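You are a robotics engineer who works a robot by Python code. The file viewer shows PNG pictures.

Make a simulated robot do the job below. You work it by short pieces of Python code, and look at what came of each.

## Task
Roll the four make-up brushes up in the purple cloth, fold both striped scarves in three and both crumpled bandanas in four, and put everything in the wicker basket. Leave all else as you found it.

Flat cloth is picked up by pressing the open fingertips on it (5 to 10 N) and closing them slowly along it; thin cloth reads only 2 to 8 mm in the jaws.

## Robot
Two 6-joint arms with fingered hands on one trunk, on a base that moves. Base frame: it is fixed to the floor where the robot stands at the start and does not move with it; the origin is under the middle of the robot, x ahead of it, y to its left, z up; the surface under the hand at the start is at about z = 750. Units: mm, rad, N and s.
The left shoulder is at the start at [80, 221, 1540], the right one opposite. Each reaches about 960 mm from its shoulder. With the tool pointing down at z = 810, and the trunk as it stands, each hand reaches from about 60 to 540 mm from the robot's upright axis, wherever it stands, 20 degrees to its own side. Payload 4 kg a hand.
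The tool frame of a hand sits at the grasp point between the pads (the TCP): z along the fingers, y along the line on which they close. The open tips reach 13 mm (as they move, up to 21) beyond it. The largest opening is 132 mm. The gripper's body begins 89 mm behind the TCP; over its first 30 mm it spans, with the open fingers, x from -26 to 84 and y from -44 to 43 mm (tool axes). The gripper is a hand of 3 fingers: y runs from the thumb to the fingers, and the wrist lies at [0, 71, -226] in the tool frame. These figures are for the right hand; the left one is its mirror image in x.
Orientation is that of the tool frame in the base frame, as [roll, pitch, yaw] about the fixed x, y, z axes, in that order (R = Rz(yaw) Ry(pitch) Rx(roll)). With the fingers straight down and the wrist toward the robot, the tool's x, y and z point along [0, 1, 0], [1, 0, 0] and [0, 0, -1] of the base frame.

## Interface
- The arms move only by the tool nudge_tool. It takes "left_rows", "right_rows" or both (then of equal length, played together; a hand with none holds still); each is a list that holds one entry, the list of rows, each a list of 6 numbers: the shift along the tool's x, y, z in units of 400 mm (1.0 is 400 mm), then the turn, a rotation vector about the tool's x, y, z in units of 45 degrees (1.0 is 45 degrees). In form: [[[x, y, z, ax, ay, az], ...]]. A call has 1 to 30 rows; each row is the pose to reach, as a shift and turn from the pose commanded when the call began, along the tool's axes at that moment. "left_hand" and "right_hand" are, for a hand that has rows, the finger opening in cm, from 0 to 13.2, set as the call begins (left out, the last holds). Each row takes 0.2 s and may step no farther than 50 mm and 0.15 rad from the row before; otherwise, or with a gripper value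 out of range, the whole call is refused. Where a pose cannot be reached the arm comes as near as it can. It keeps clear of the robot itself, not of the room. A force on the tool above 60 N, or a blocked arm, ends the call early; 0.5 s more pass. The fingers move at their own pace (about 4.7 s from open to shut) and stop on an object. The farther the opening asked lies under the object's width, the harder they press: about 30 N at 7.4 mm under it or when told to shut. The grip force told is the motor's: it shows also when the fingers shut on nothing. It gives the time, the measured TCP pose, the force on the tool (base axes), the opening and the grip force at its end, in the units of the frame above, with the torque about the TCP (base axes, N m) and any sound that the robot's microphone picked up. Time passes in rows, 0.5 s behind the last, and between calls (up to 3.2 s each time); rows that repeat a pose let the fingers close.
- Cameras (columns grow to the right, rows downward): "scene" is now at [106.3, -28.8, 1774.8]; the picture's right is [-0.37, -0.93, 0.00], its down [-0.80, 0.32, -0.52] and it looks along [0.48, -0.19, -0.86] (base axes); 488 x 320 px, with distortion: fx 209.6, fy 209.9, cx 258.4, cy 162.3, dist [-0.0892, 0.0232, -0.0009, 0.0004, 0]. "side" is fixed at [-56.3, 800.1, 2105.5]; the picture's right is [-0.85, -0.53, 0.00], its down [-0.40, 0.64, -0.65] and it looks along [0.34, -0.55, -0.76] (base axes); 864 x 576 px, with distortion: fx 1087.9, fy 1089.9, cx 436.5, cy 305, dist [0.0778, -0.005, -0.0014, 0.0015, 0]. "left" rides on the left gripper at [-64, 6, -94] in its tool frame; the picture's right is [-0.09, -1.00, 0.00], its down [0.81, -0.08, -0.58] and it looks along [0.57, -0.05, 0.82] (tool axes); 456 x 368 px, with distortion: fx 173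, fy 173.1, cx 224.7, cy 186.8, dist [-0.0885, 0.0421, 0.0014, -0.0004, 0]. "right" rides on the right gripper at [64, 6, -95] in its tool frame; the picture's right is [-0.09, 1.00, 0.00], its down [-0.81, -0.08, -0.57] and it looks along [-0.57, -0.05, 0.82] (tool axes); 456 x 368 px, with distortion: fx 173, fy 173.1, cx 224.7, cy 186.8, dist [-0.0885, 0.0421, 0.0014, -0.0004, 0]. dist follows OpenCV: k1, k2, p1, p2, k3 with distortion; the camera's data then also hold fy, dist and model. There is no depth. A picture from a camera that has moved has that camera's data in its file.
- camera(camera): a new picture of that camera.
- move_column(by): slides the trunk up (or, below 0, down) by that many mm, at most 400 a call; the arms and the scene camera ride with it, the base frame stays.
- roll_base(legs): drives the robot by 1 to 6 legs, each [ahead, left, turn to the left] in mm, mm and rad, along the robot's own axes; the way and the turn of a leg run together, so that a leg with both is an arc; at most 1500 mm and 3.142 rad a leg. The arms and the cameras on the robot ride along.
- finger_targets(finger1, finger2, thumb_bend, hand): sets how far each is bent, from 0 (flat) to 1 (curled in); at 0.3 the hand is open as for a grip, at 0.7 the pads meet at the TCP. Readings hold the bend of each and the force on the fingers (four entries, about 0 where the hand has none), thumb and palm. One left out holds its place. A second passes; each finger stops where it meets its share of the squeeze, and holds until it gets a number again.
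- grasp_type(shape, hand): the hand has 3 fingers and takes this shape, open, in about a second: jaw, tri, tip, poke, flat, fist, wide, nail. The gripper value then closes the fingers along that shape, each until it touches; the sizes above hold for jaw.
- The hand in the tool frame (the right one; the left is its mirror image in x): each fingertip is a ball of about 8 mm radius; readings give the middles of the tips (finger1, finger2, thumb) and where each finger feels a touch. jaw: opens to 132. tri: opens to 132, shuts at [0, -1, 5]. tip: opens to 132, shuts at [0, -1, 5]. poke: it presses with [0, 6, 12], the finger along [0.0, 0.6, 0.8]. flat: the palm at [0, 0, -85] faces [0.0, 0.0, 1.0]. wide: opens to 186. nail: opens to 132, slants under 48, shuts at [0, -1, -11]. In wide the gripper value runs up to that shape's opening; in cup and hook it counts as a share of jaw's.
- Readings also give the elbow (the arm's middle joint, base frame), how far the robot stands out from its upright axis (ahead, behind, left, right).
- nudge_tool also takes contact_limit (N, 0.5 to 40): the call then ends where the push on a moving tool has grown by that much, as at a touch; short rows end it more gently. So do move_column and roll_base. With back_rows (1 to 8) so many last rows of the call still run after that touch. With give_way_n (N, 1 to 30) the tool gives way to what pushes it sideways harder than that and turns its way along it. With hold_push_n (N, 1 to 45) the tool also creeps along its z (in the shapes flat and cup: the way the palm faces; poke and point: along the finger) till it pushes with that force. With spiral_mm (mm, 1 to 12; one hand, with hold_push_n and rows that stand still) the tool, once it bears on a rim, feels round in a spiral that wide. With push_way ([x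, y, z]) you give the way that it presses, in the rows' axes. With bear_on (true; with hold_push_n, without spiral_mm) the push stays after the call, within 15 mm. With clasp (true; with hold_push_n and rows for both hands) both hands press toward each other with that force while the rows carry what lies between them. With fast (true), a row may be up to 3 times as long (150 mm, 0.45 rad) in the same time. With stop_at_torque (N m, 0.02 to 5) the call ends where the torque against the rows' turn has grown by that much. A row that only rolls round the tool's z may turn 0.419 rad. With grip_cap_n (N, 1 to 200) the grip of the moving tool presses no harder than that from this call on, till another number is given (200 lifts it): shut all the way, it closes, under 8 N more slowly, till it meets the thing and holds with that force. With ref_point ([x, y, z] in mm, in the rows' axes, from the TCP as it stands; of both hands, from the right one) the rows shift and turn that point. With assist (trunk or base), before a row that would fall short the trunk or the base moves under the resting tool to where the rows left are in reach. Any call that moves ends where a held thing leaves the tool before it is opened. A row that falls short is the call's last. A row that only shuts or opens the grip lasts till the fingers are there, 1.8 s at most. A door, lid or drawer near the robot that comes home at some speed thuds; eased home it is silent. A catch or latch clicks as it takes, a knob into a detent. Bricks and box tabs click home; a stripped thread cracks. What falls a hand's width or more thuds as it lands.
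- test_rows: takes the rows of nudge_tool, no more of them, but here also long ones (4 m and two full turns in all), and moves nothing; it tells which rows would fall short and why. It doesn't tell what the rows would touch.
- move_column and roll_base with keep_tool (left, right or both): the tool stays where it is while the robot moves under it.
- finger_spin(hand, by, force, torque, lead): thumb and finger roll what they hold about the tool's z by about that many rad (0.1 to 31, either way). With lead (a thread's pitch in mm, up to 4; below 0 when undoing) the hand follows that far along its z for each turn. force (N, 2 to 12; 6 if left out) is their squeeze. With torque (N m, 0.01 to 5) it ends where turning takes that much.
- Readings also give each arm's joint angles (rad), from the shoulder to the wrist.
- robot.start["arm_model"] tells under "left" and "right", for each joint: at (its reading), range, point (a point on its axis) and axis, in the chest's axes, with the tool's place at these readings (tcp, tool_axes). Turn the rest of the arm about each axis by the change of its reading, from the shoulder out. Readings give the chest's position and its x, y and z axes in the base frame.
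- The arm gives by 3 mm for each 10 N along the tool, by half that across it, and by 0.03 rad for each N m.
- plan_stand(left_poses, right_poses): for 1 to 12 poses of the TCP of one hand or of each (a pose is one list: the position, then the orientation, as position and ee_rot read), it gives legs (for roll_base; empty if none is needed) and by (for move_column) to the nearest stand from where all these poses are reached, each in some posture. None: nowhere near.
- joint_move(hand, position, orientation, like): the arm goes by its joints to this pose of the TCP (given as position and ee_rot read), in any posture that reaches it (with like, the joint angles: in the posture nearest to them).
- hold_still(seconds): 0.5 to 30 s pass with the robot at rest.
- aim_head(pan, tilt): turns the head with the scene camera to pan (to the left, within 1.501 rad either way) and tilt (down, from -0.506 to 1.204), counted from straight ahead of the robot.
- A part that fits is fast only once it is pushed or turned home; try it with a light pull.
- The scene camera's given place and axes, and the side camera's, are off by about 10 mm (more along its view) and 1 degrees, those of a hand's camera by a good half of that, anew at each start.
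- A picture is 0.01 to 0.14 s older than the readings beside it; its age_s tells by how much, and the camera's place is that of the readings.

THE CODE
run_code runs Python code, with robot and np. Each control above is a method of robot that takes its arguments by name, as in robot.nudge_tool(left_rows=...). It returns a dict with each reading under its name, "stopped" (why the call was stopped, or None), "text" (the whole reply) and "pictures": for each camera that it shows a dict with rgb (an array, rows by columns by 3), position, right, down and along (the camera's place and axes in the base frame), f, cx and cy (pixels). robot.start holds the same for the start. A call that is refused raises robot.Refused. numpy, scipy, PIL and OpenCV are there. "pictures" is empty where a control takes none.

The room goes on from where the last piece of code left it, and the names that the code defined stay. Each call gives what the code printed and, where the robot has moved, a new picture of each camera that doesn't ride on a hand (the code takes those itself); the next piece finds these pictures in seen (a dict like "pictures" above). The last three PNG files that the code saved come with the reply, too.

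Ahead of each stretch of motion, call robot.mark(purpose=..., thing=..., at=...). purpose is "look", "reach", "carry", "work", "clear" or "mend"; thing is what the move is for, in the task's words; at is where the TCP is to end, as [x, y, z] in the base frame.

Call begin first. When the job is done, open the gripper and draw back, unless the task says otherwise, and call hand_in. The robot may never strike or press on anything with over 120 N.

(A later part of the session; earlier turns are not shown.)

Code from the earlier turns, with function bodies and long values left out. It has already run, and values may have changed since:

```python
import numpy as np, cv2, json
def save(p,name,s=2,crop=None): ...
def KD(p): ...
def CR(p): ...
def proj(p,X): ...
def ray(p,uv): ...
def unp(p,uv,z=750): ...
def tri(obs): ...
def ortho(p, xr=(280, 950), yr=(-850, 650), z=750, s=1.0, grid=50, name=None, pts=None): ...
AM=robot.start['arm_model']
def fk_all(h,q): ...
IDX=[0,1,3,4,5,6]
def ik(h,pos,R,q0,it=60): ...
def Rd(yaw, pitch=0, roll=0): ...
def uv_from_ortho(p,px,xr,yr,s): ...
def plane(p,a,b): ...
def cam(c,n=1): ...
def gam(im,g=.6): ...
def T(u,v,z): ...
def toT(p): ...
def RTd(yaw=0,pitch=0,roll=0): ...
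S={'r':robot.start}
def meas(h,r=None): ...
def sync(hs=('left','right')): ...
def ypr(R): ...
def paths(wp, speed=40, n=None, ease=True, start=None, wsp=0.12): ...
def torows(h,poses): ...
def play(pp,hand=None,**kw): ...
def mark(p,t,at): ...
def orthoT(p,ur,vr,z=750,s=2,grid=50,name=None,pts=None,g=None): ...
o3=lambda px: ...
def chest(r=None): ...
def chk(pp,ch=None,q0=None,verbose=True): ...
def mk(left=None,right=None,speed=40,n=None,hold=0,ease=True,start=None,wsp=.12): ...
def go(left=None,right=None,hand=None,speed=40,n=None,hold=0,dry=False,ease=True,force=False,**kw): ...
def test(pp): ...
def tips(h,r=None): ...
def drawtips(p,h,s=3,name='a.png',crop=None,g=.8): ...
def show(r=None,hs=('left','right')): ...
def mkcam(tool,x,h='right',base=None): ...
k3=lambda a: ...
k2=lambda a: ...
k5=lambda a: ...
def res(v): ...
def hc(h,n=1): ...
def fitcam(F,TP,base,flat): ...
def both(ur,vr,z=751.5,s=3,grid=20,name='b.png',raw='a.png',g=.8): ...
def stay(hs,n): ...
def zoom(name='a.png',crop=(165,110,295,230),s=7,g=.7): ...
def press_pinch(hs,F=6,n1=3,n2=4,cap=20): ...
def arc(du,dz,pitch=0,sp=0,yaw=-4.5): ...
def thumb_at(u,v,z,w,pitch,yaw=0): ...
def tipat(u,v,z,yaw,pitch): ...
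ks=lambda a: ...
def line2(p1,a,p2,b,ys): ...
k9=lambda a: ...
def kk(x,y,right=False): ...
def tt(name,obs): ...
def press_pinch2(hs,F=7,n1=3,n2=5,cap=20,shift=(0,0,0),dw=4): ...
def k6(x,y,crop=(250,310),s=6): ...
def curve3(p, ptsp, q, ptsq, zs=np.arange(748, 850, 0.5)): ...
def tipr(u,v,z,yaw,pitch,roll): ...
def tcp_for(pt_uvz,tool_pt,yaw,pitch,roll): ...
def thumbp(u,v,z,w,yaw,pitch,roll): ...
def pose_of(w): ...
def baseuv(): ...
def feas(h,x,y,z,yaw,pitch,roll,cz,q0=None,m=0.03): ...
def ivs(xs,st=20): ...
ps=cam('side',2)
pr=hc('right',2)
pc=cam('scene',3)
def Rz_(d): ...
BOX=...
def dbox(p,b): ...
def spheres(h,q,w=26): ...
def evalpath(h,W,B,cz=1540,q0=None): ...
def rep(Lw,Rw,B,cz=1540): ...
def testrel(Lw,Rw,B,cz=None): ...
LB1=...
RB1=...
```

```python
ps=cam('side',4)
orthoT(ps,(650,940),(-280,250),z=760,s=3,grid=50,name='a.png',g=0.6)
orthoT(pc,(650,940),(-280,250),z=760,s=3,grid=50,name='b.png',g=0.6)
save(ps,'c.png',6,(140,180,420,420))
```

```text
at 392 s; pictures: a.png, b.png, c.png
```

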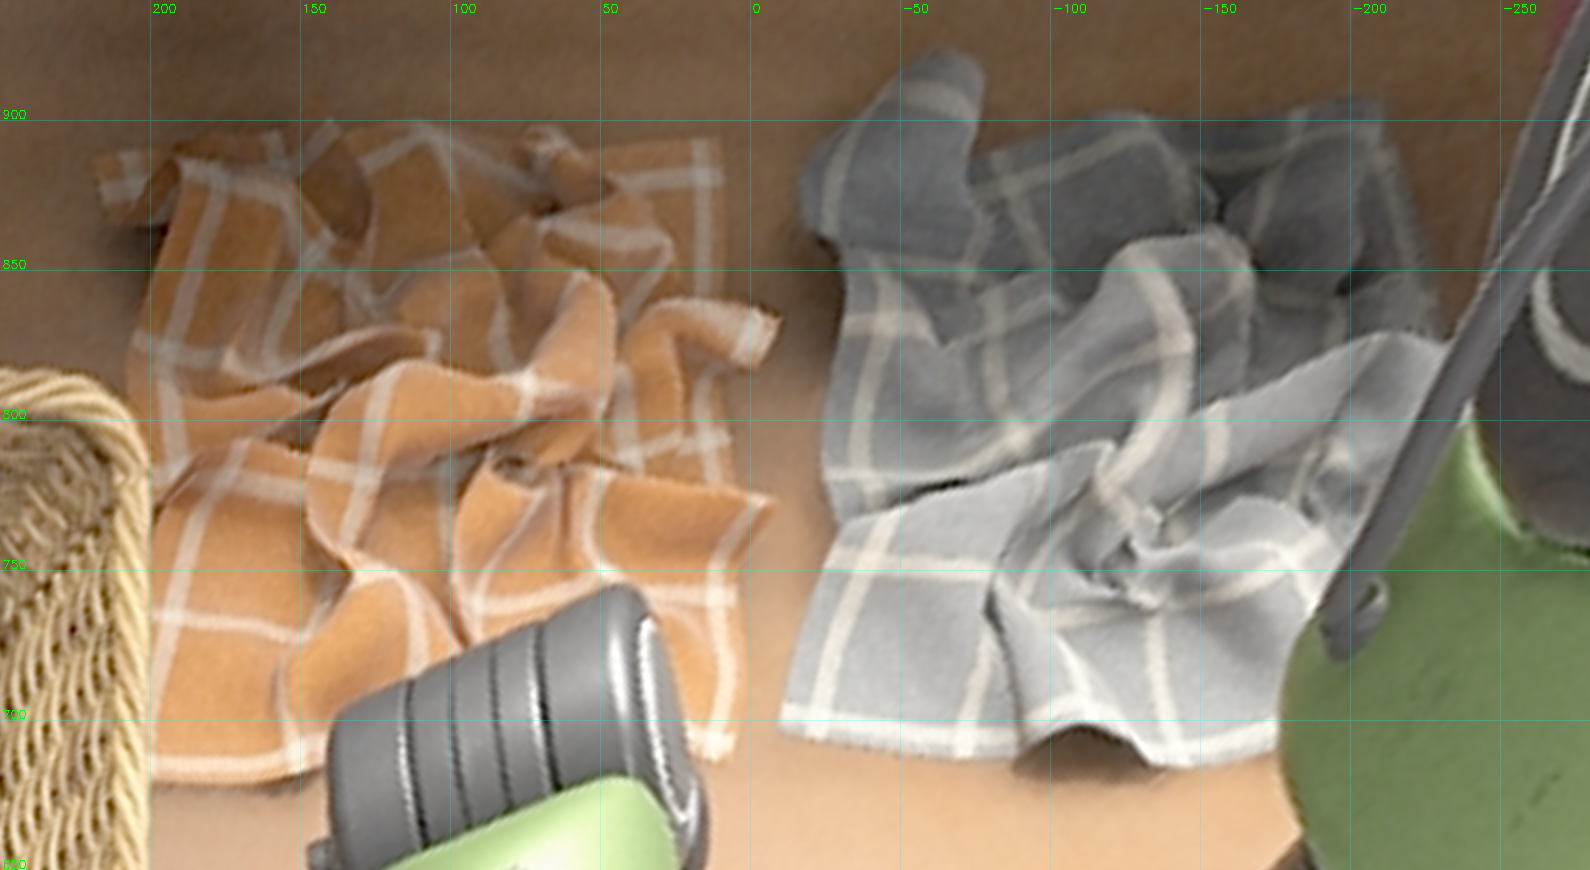

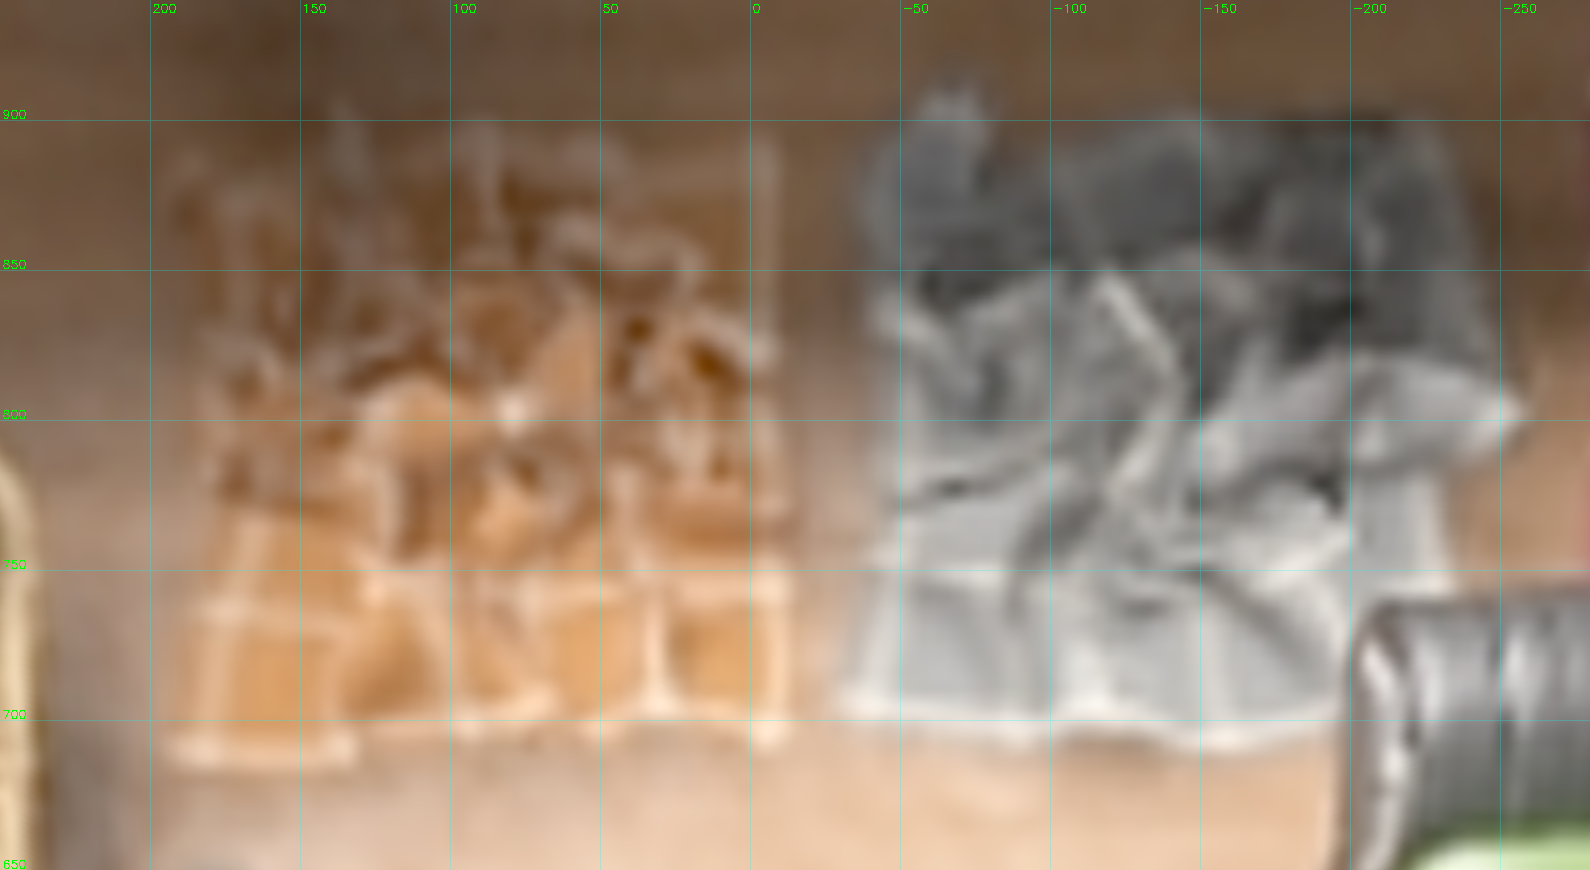

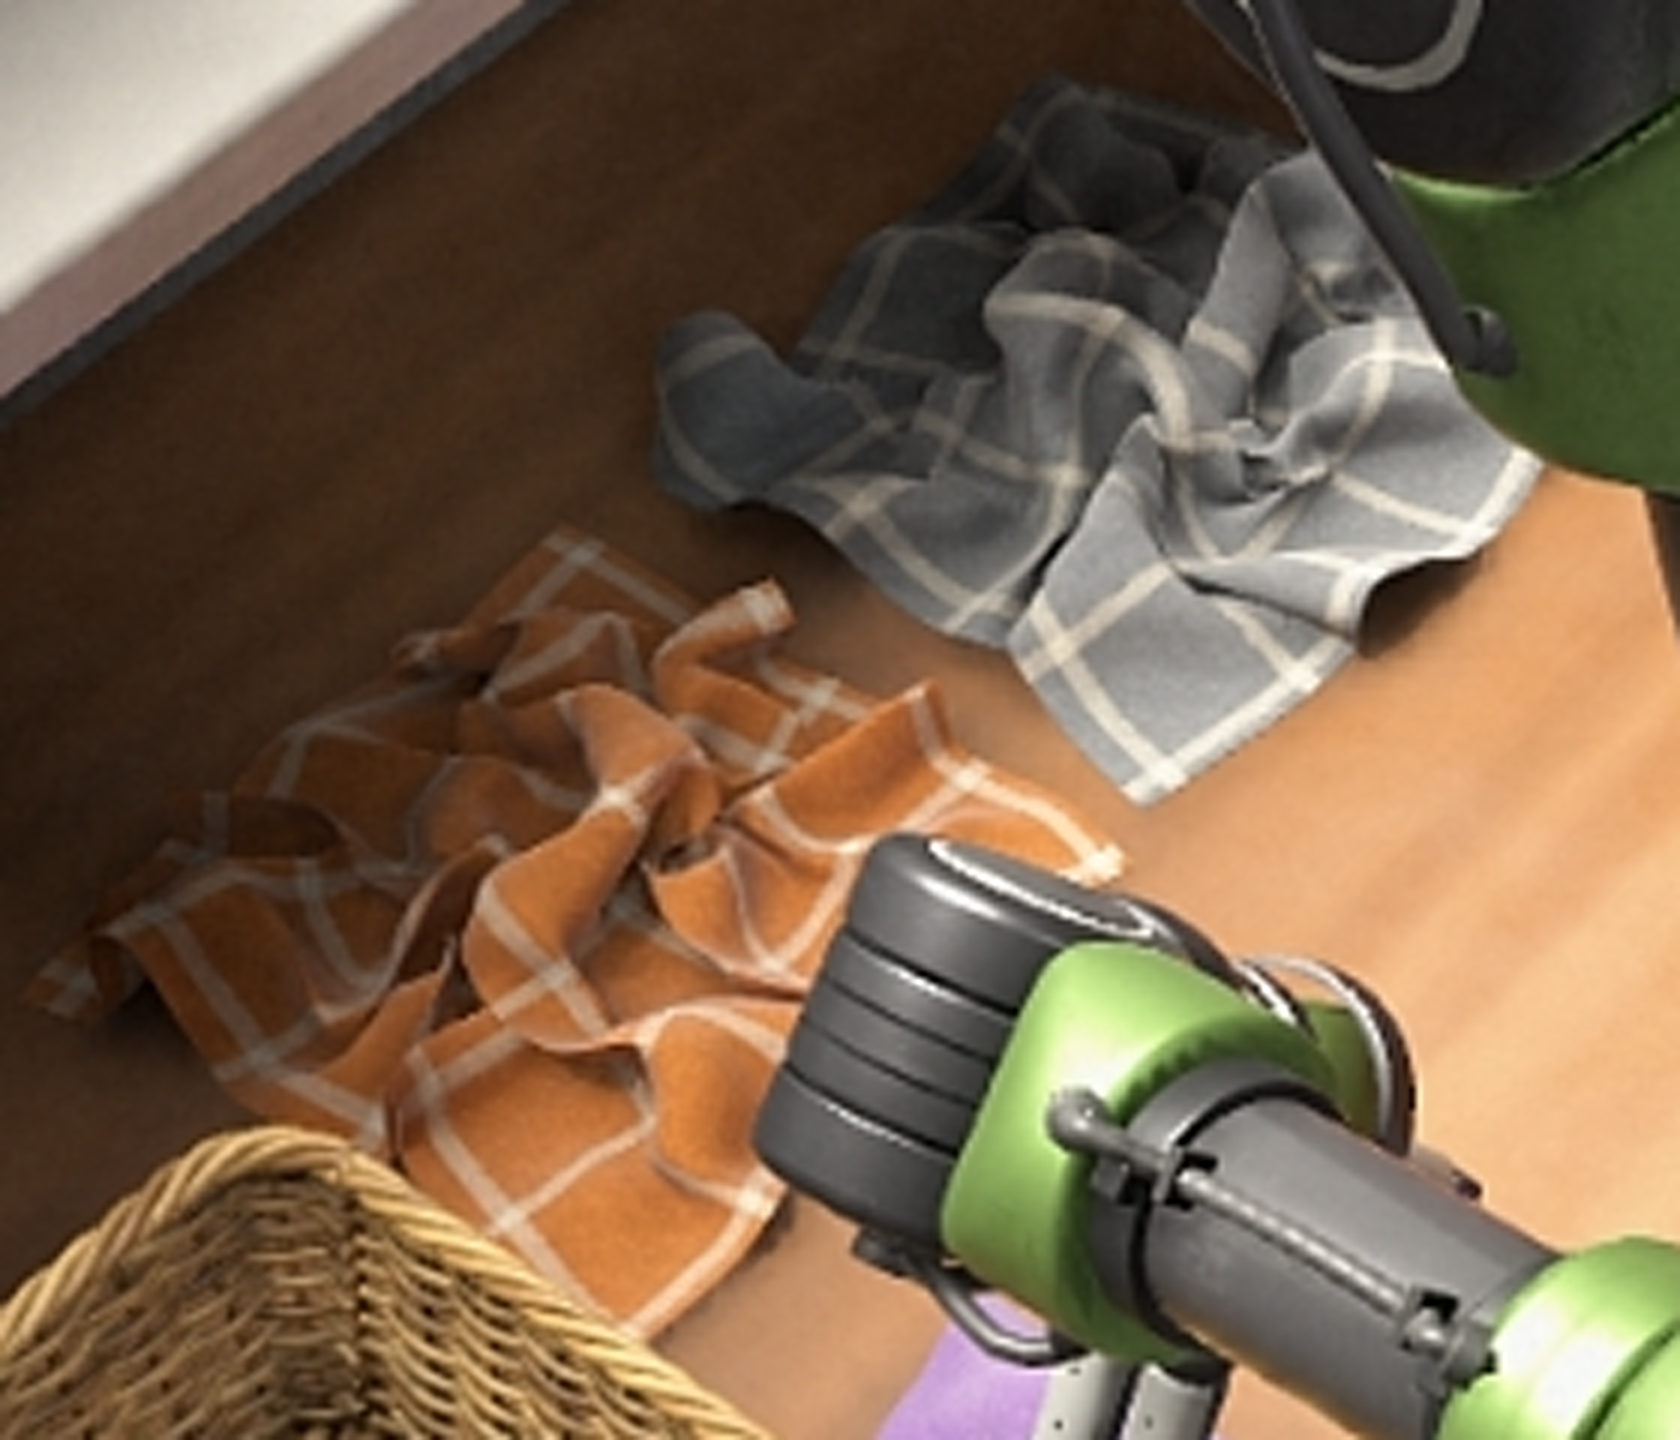

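```python
LR1=[(490,-272,805,-8,8,0),(481,-272,766,-8,-2.5,0),(455,-270,790,-5,2,0),(330,-262,800,0,8,0),(212,-255,800,0,8,0),(275,-258,855,0,18,0),(377,-262,893,0,25,0),(465,-265,850,0,22,0),(530,-268,775,0,15,0),(560,-268,772,0,12,0)]
RR1=[(467,-471,805,-4,8,0),(458,-471,766,-4,-2.5,0),(440,-470,790,-3,2,0),(328,-463,800,0,8,0),(212,-456,800,0,8,0),(275,-459,855,0,18,0),(377,-463,893,0,25,0),(465,-466,850,0,22,0),(530,-469,775,0,15,0),(560,-469,772,0,15,0)]
LB1=[(430,-556,805,0,8,0),(418,-556,766,0,-2.5,0),(400,-528,790,0,2,0),(300,-528,800,0,8,0),(212,-528,800,0,8,0),(275,-528,855,0,18,0),(377,-528,893,0,25,0),(465,-528,850,0,22,0),(530,-528,775,0,18,0),(560,-528,772,0,22,0)]
RB1=[(420,-730,805,0,8,-5),(405,-730,766,0,-2.5,-5),(390,-730,790,0,2,-5),(300,-730,800,0,8,-5),(212,-730,800,0,8,-5),(275,-730,855,0,18,-5),(377,-730,893,0,25,-5),(465,-730,850,0,22,-5),(530,-730,775,0,18,-5),(560,-730,772,0,18,-5)]
def rep(Lw,Rw,B,cz=1540):
    for h,W in (('left',Lw),('right',Rw)):
        if not W: continue
        o=evalpath(h,W,B,cz)
        print(' ',h,'ok',''.join(str(int(x[0])) for x in o),'mg',[round(float(x[1]),2) for x in o],'clear',[(int(x[2][0]),x[2][1]) for x in o if x[2][0]<60])
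for B,cz in [((35,-490,0),1510),((40,-480,-4),1510)]:
    print(B,cz); rep(LR1,RR1,B,cz); testrel(LR1,RR1,B,cz); rep(LB1,RB1,B,cz); testrel(LB1,RB1,B,cz)
```

```text
(35, -490, 0) 1510
  left ok 1111111111 mg [0.09, 0.14, 0.04, 0.08, 0.19, 0.19, 0.13, 0.15, 0.31, 0.35] clear []
  right ok 1111111110 mg [0.23, 0.36, 0.2, 0.22, 0.35, 0.25, 0.17, 0.24, 0.49, 0.18] clear [(45, 'el'), (45, 'el')]
test 10 rows: ['every row is in reach']
  left ok 1111111111 mg [0.24, 0.35, 0.19, 0.25, 0.35, 0.25, 0.17, 0.25, 0.54, 0.51] clear []
  right ok 1111111111 mg [0.05, 0.04, 0.01, 0.1, 0.19, 0.19, 0.13, 0.15, 0.35, 0.4] clear [(18, 'body'), (18, 'body'), (17, 'wr'), (11, 'wr'), (53, 'wr'), (37, 'wr'), (11, 'wr'), (16, 'wr'), (22, 'fa'), (15, 'fa')]
test 10 rows: ['every row is in reach']
(40, -480, -4) 1510
  left ok 1111111111 mg [0.07, 0.1, 0.02, 0.09, 0.22, 0.22, 0.15, 0.15, 0.29, 0.3] clear []
  right ok 1111111110 mg [0.23, 0.31, 0.21, 0.21, 0.33, 0.24, 0.16, 0.23, 0.51, 0.0] clear [(54, 'el'), (54, 'el')]
test 10 rows: ['right hand would fall short: row 10 (row 10: the arm is stretched; short by 4.0 mm and 0.0 rad; the last pose is in reach with the trunk moved by -100.0 mm; with assist the robot looks for a place from which the rows are in reach)']
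  left ok 1111111111 mg [0.24, 0.31, 0.19, 0.27, 0.38, 0.28, 0.18, 0.25, 0.5, 0.61] clear []
  right ok 1111111111 mg [0.05, 0.05, 0.01, 0.1, 0.18, 0.18, 0.12, 0.16, 0.36, 0.42] clear [(18, 'body'), (18, 'body'), (17, 'wr'), (11, 'wr'), (53, 'wr'), (37, 'wr'), (11, 'wr'), (16, 'wr'), (25, 'fa'), (17, 'fa')]
test 10 rows: ['every row is in reach']
at 392 s; pictures: scene, side
```

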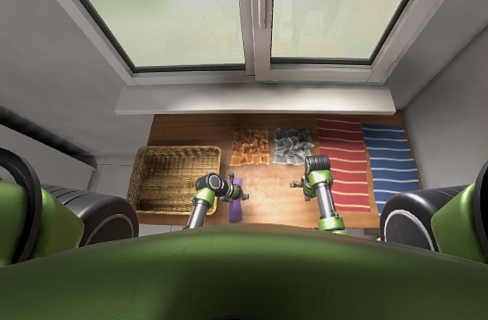

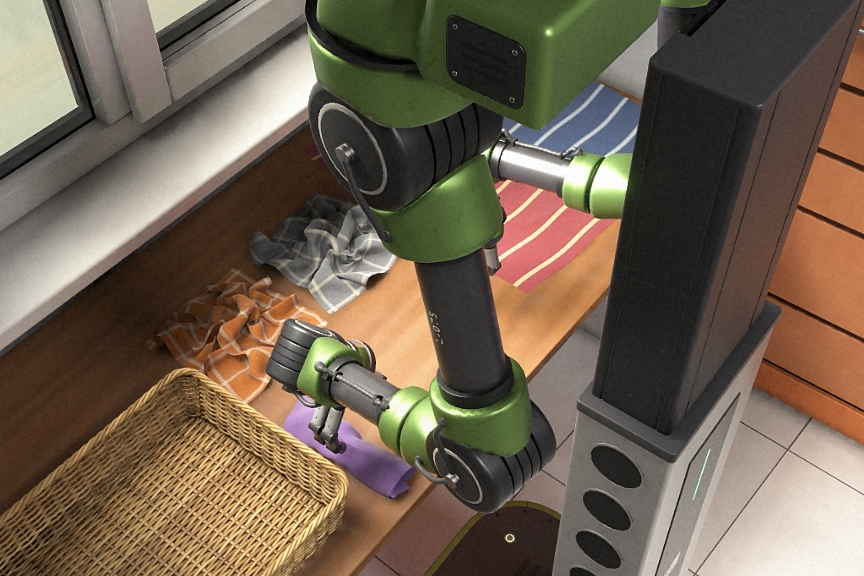

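```python
def drive(B,**kw):
    b,hd=baseuv(); d=Rz_(-hd)@np.array([B[0]-b[0],B[1]-b[1],0]); dth=np.radians(B[2]-hd)
    if abs(dth)<0.012: dth=0.0
    if dth:   # way and turn run together (arc): undo the arc
        a=np.sin(dth)/dth; c=(1-np.cos(dth))/dth; d[:2]=np.linalg.solve(np.array([[a,-c],[c,a]]),d[:2])
    r=robot.roll_base(legs=[[float(d[0]),float(d[1]),float(dth)]],**kw); S['r']=r; sync(['left','right']); return r
def column(z):
    r=robot.move_column(by=float(z-S['r']['chest position'][2])); S['r']=r; sync(['left','right']); return r
mark('reach','red striped scarf',(470,-370,805))
r=drive((42,-490,0)); print(r['stopped'],baseuv())
r=column(1522); show()
pc=cam('scene',2); save(pc,'a.png',3)
```

```text
None (array([  43.11855041, -490.12666792]), np.float64(0.15419672577026144))
t 395.8 stop  base [  42. -490.] 0.3 chest z 1522.1
  left uvz [ 323.  -367.5  799.6] ypr [88.1 -0.3  0.2] F [-0.7 -0.5 -0.6] w 56.7 g 0.0 ff [0.0, 0.0, 0.0, 0.0, 0.1, 0.0] q [-0.15 -0.4   1.67  0.73 -1.28  1.46]
  right uvz [ 363.6 -688.2  831.5] ypr [ 0.4 12.3 -0.1] F [-0.5  0.4  0.6] w 22.5 g 0.0 ff [0.1, 0.0, 0.0, 0.1, 0.0, 0.0] q [-0.08 -0.3   1.73  0.04 -1.91  0.09]
at 396 s; pictures: scene, side, a.png
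```

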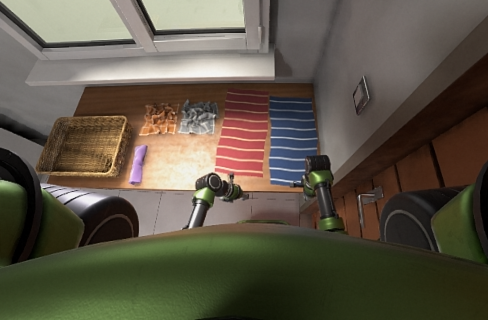

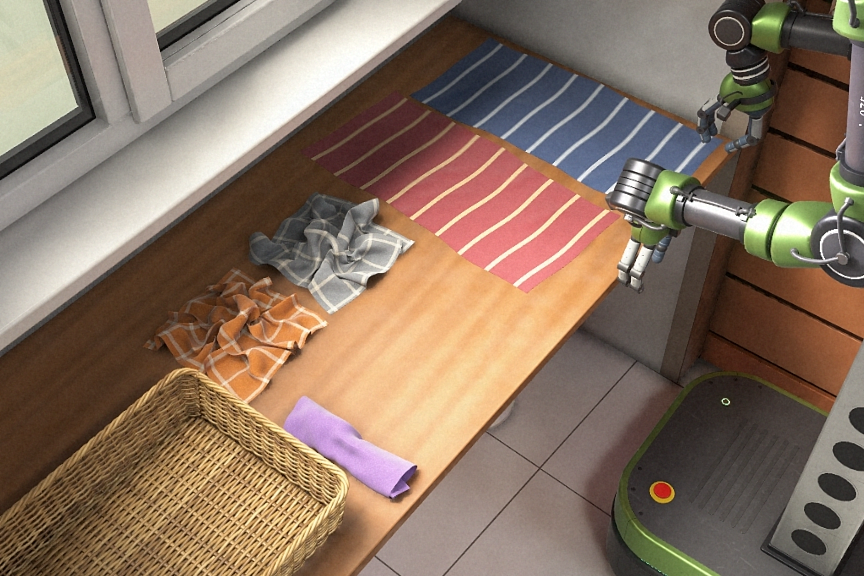

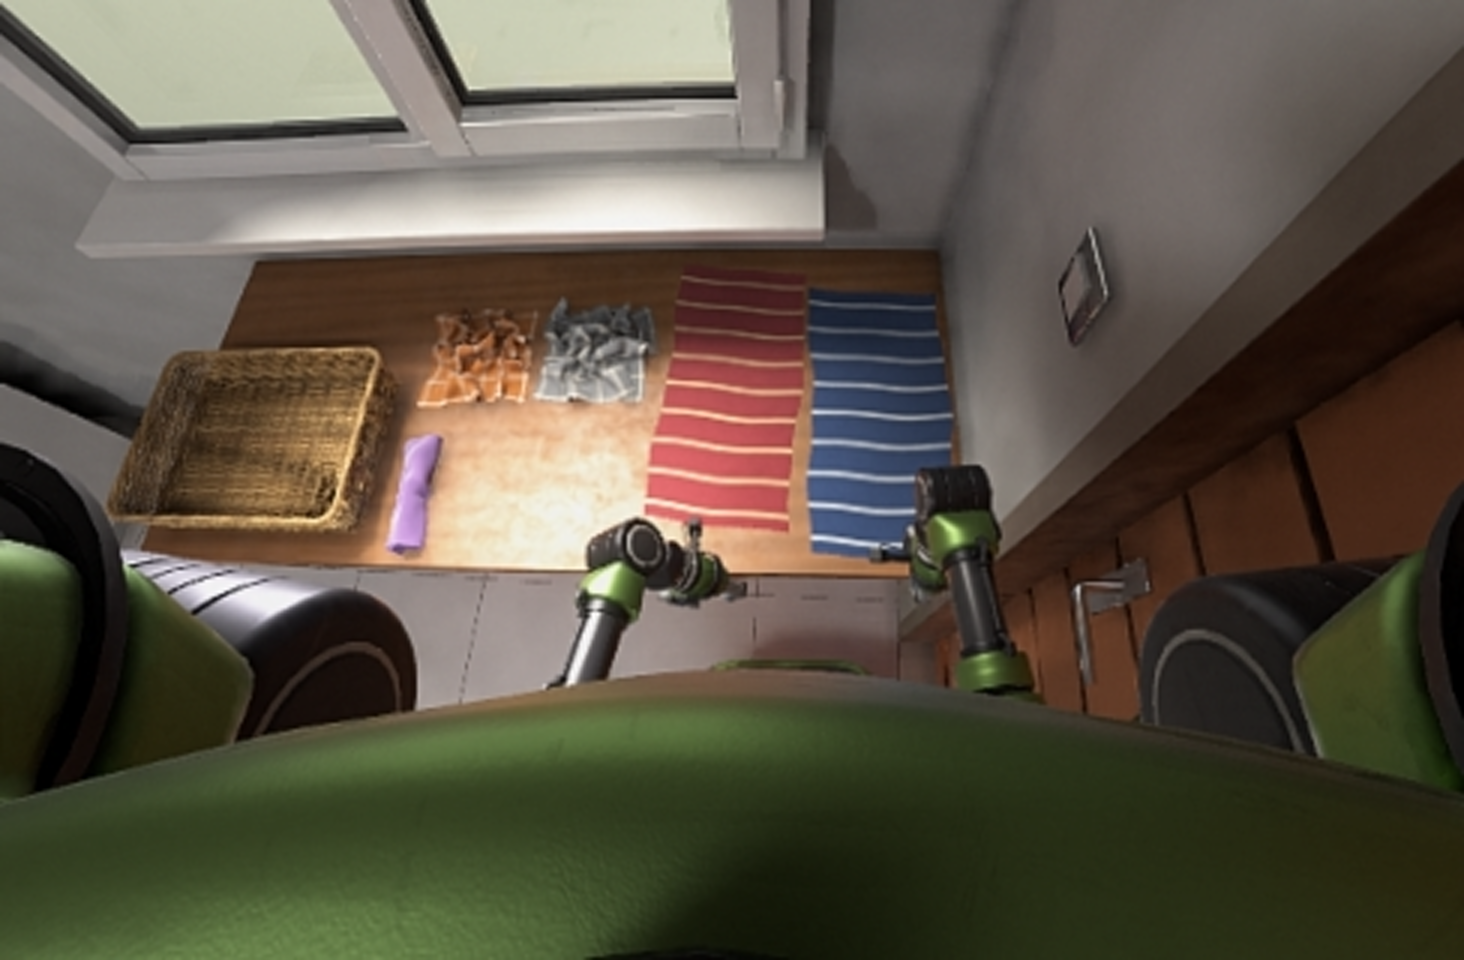

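```python
ps=cam('side',4); pc=cam('scene',3)
def onv(p,px,v):
    o=np.array(p['position'],float); d=np.array(ray(p,px)); d=d.ravel()[-3:]
    a=np.array(toT(o)).ravel(); b=np.array(toT(o+1000*d)).ravel(); t=(v-a[1])/(b[1]-a[1]); return np.round(a+t*(b-a),0)
for px in [(1090/3,228/3),(1110/3,295/3),(1076/3,347/3),(1060/3,275/3)]: print('switch',onv(pc,px,-805))
for px in [(1078/3,588/3),(1090/3,685/3)]: print('handle',onv(pc,px,-860))
print('sill end',np.round(toT(unp(pc,(823/3,226/3),990)),0), np.round(toT(unp(ps,(455,2),990)),0))
orthoT(ps,(340,1060),(-860,-160),z=751.5,s=2,grid=50,name='a.png',g=0.7)
save(ps,'b.png',9,(270,380,430,510))
```

```text
switch [ 604. -805. 1267.]
switch [ 517. -805. 1272.]
switch [ 510. -805. 1194.]
switch [ 606. -805. 1193.]
handle [ 295. -860.  998.]
handle [ 181. -860.  992.]
sill end [[ 866. -560.  990.]] [[ 853. -552.  990.]]
at 396 s; pictures: a.png, b.png
```

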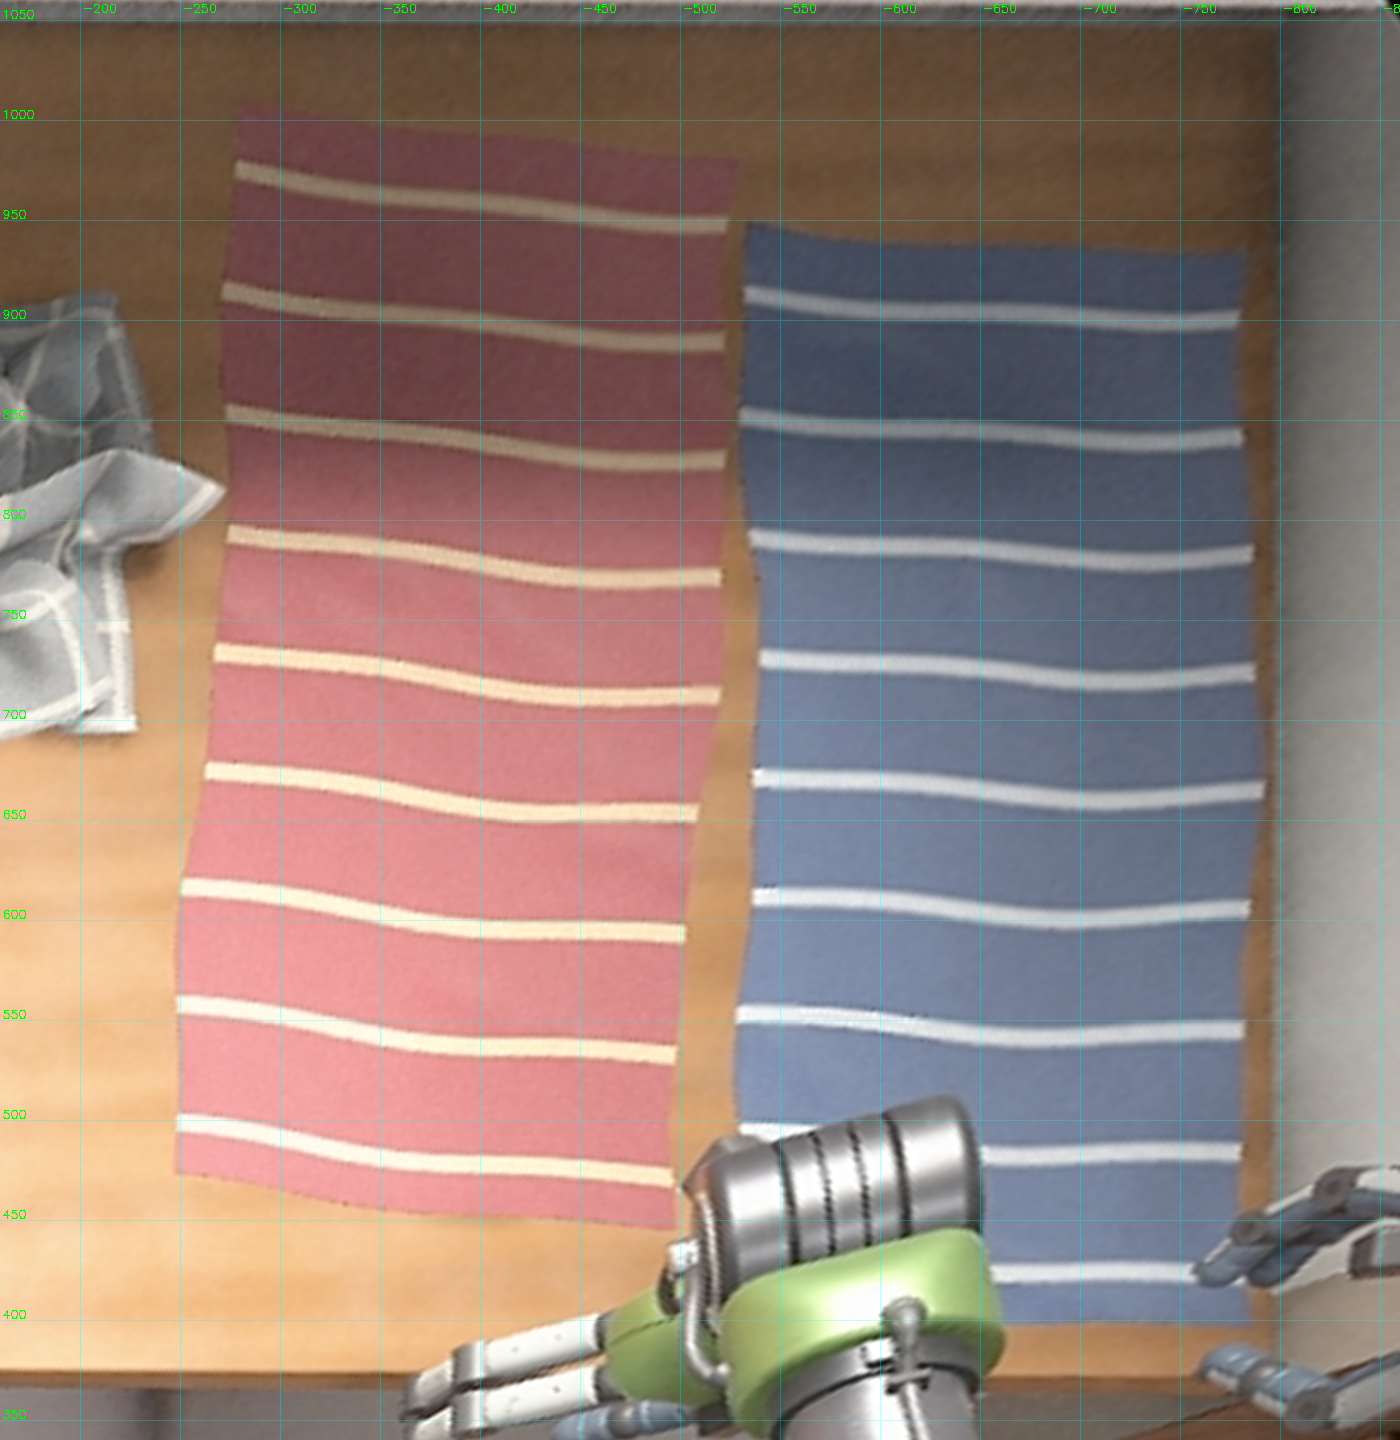

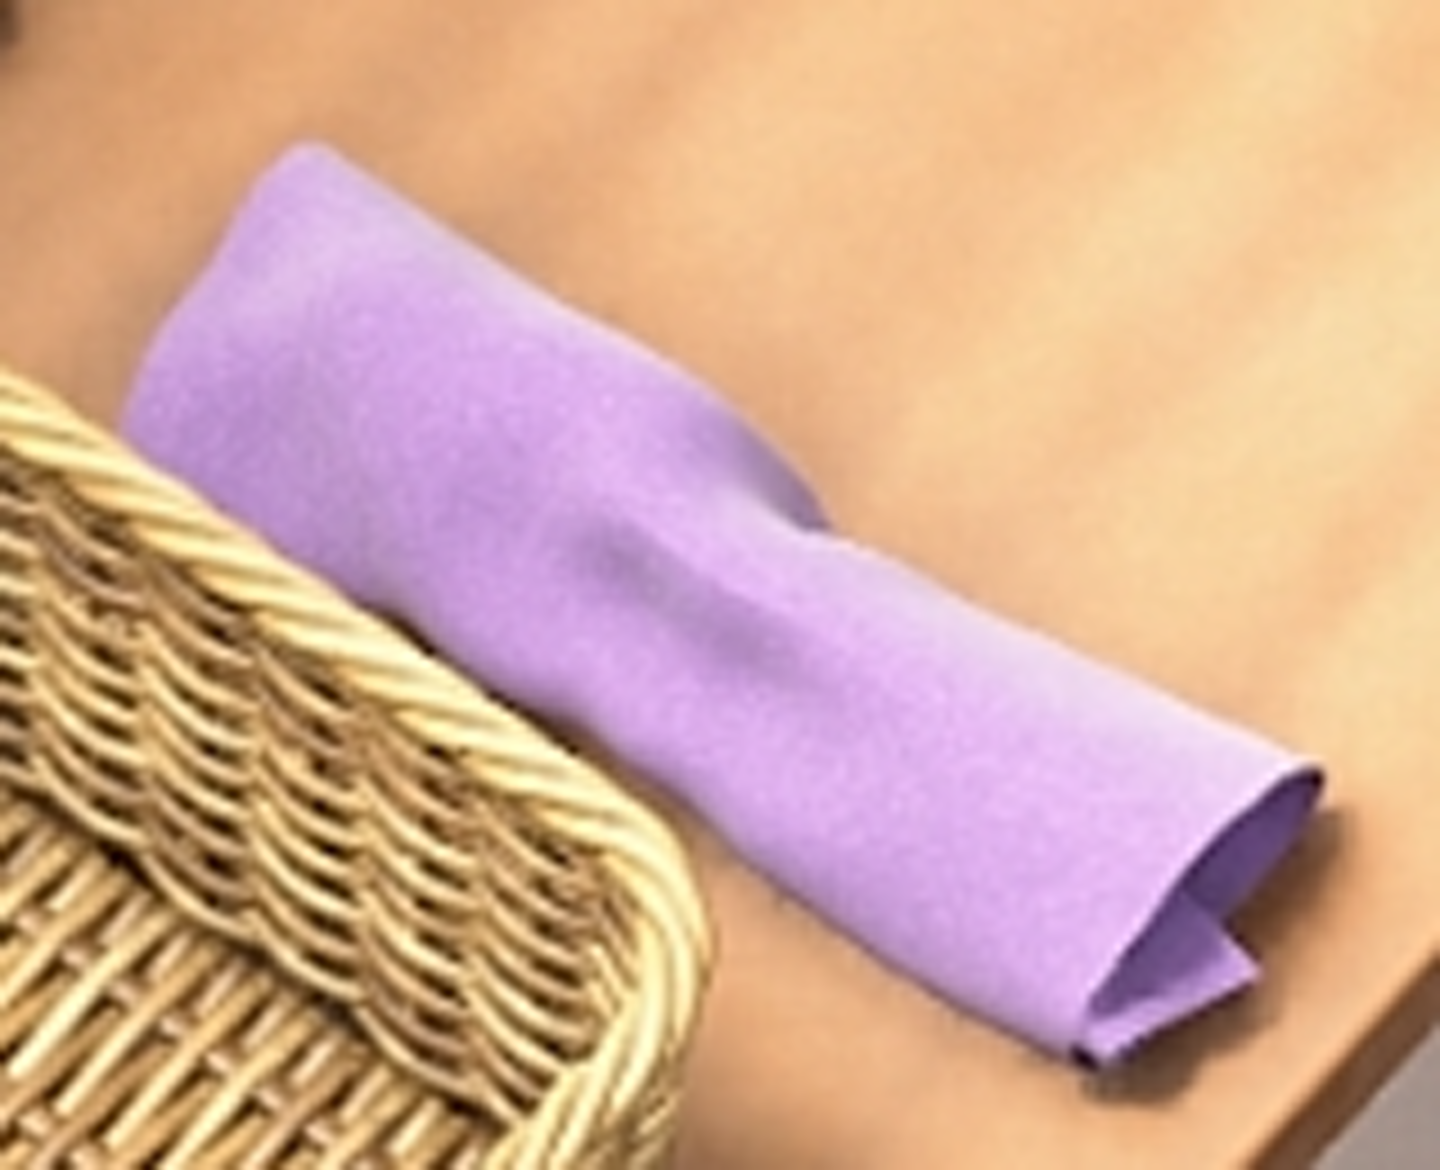

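```python
BOX['switch']=((500,-1000,1180),(615,-785,1285)); BOX['sill']=((860,-570,958),(1100,700,992))
mark('reach','red striped scarf',(474,-372,790))
pp=go(left=[(400,-315,808,45,2,0),(484,-272,792,-8,3,0)],right=[(420,-570,822,-2,8,0),(461,-472,792,-4,3,0)],n=14,dry=True); test(pp)
r=play(pp,hand={'left':24,'right':24}); show()
both((420,560),((-340,-220),(-530,-410)),z=751.5,s=5)
```

```text
chk left 14 rows; bad [] margin(rad,joint,row) (0.05, 5.0, 9.0) maxdq 0.13
 chk right 14 rows; bad [] margin(rad,joint,row) (0.07, 5.0, 2.0) maxdq 0.09
test 14 rows: ['every row is in reach']
t 399.9 stop  base [  42. -490.] 0.3 chest z 1522.2
  left uvz [ 483.2 -272.3  791.8] ypr [-7.6  2.8 -0.1] F [-0.1 -0.6 -0.2] w 24.4 g 0.0 ff [0.1, 0.0, 0.0, 0.1, 0.0, 0.0] q [-0.04  0.18  1.09 -0.07 -1.91 -0.1 ]
  right uvz [ 460.9 -472.3  791.8] ypr [-3.7  3.2 -0.1] F [-0.9 -0.4 -0.1] w 22.5 g 0.1 ff [0.0, 0.0, 0.0, 0.0, 0.0, 0.0] q [-0.53  0.3   0.91  0.35 -1.76  0.57]
at 400 s; pictures: scene, side, a.png, b.png
```

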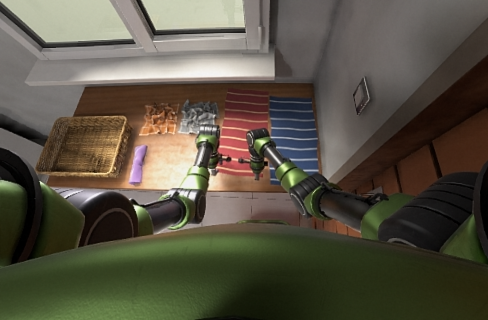

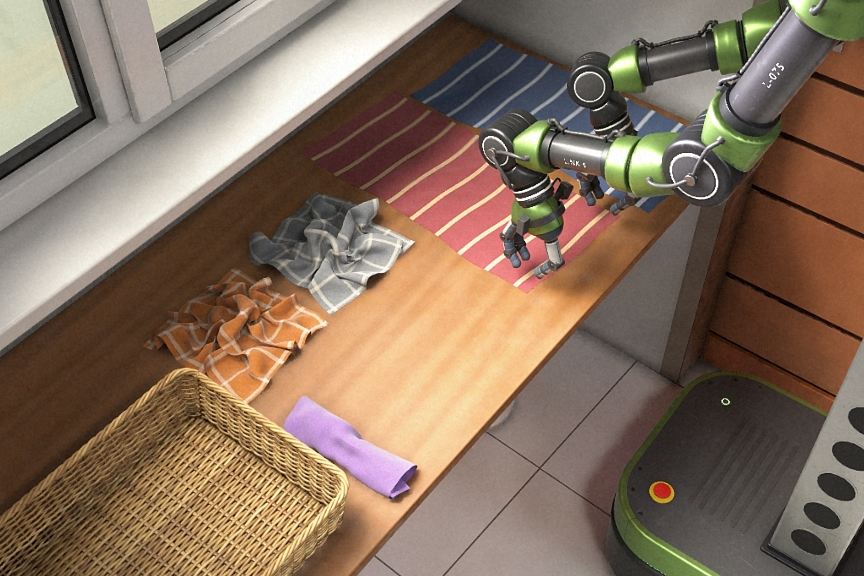

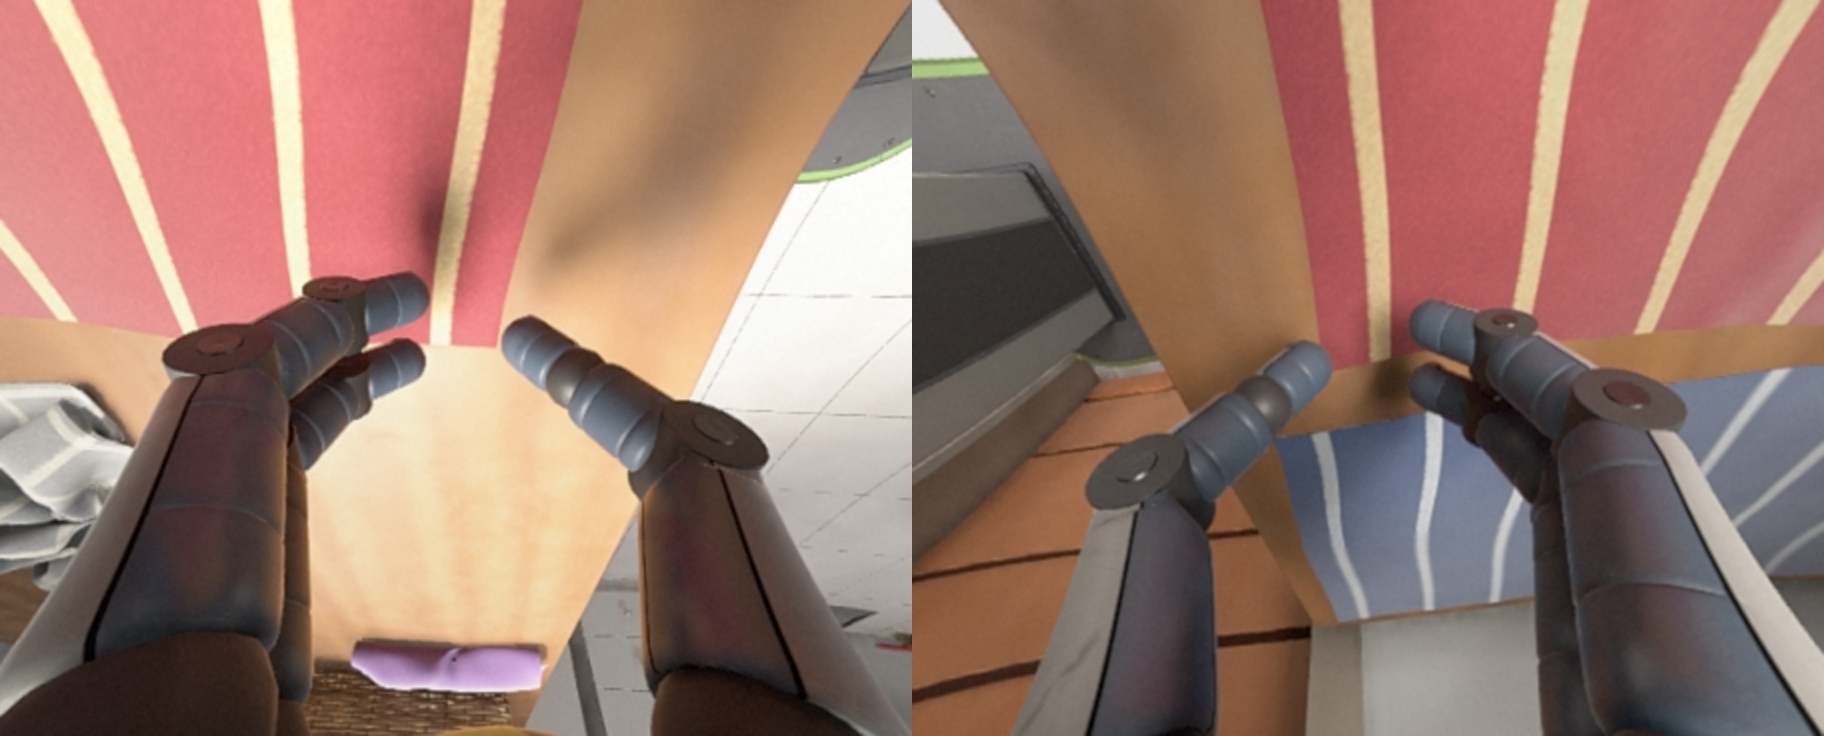

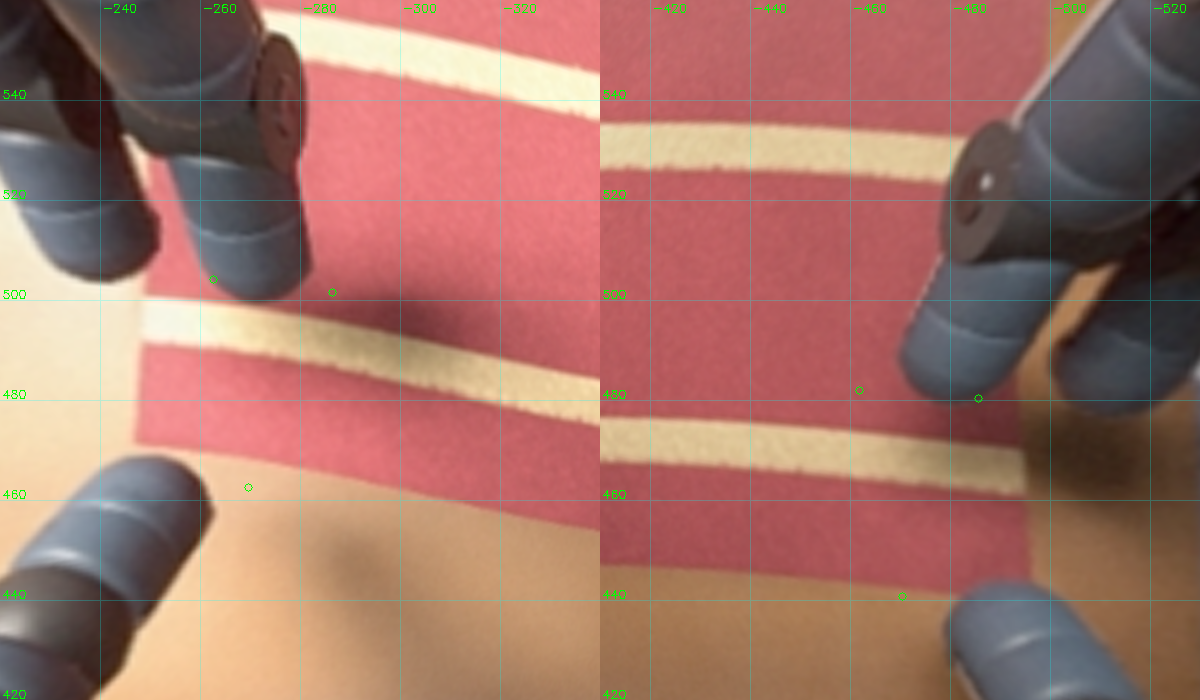

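```python
mark('reach','red striped scarf',(468,-370,766))
r=go(left=[(482,-272,766.5,-8,-2.5,0)],right=[(455,-467,766.5,-4,-2.5,0)],n=3); show()
mark('work','red striped scarf: pinch its near edge',(468,-370,766))
r=press_pinch(['left','right'],F=7,n1=3,n2=5); show()
both(None,None)
```

```text
t 401.3 stop  base [  42. -490.] 0.3 chest z 1522.2
  left uvz [ 481.9 -272.2  766.1] ypr [-7.9 -2.4 -0.2] F [ 0.2 -0.2  0.1] w 24.4 g 0.0 ff [0.0, 0.0, 0.0, 0.0, 0.0, 0.0] q [-0.04  0.3   0.81 -0.07 -1.84 -0.1 ]
  right uvz [ 455.4 -467.5  765.9] ypr [-3.7 -2.2 -0.3] F [-0.2  0.6  0.6] w 22.5 g 0.0 ff [0.0, 0.1, 0.0, 0.0, 0.0, 0.0] q [-0.52  0.48  0.53  0.38 -1.64  0.5 ]
t 406.5 stop  base [  42. -490.] 0.3 chest z 1522.2
  left uvz [ 482.3 -273.   763.3] ypr [-7.9 -2.4 -0.2] F [-0.5 -1.1  6.8] w 0.0 g 20.1 ff [0.0, 0.0, 0.0, 0.1, 0.1, 0.0] q [-0.04  0.32  0.78 -0.07 -1.83 -0.1 ]
  right uvz [ 456.  -466.8  764.1] ypr [-3.7 -2.2 -0.4] F [-0.4 -0.   6.1] w 0.0 g 20.2 ff [0.0, 0.1, 0.1, 0.1, 0.1, 0.0] q [-0.52  0.5   0.48  0.38 -1.61  0.49]
  extra {'left_mean force': [-0.09, -1.07, 6.67], 'right_mean force': [-0.12, -0.17, 7.03]}
t 406.5 stop  base [  42. -490.] 0.3 chest z 1522.2
  left uvz [ 482.3 -273.   763.3] ypr [-7.9 -2.4 -0.2] F [-0.5 -1.1  6.8] w 0.0 g 20.1 ff [0.0, 0.0, 0.0, 0.1, 0.1, 0.0] q [-0.04  0.32  0.78 -0.07 -1.83 -0.1 ]
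  right uvz [ 456.  -466.8  764.1] ypr [-3.7 -2.2 -0.4] F [-0.4 -0.   6.1] w 0.0 g 20.2 ff [0.0, 0.1, 0.1, 0.1, 0.1, 0.0] q [-0.52  0.5   0.48  0.38 -1.61  0.49]
  extra {'left_mean force': [-0.09, -1.07, 6.67], 'right_mean force': [-0.12, -0.17, 7.03]}
at 406 s; pictures: scene, side, a.png
```

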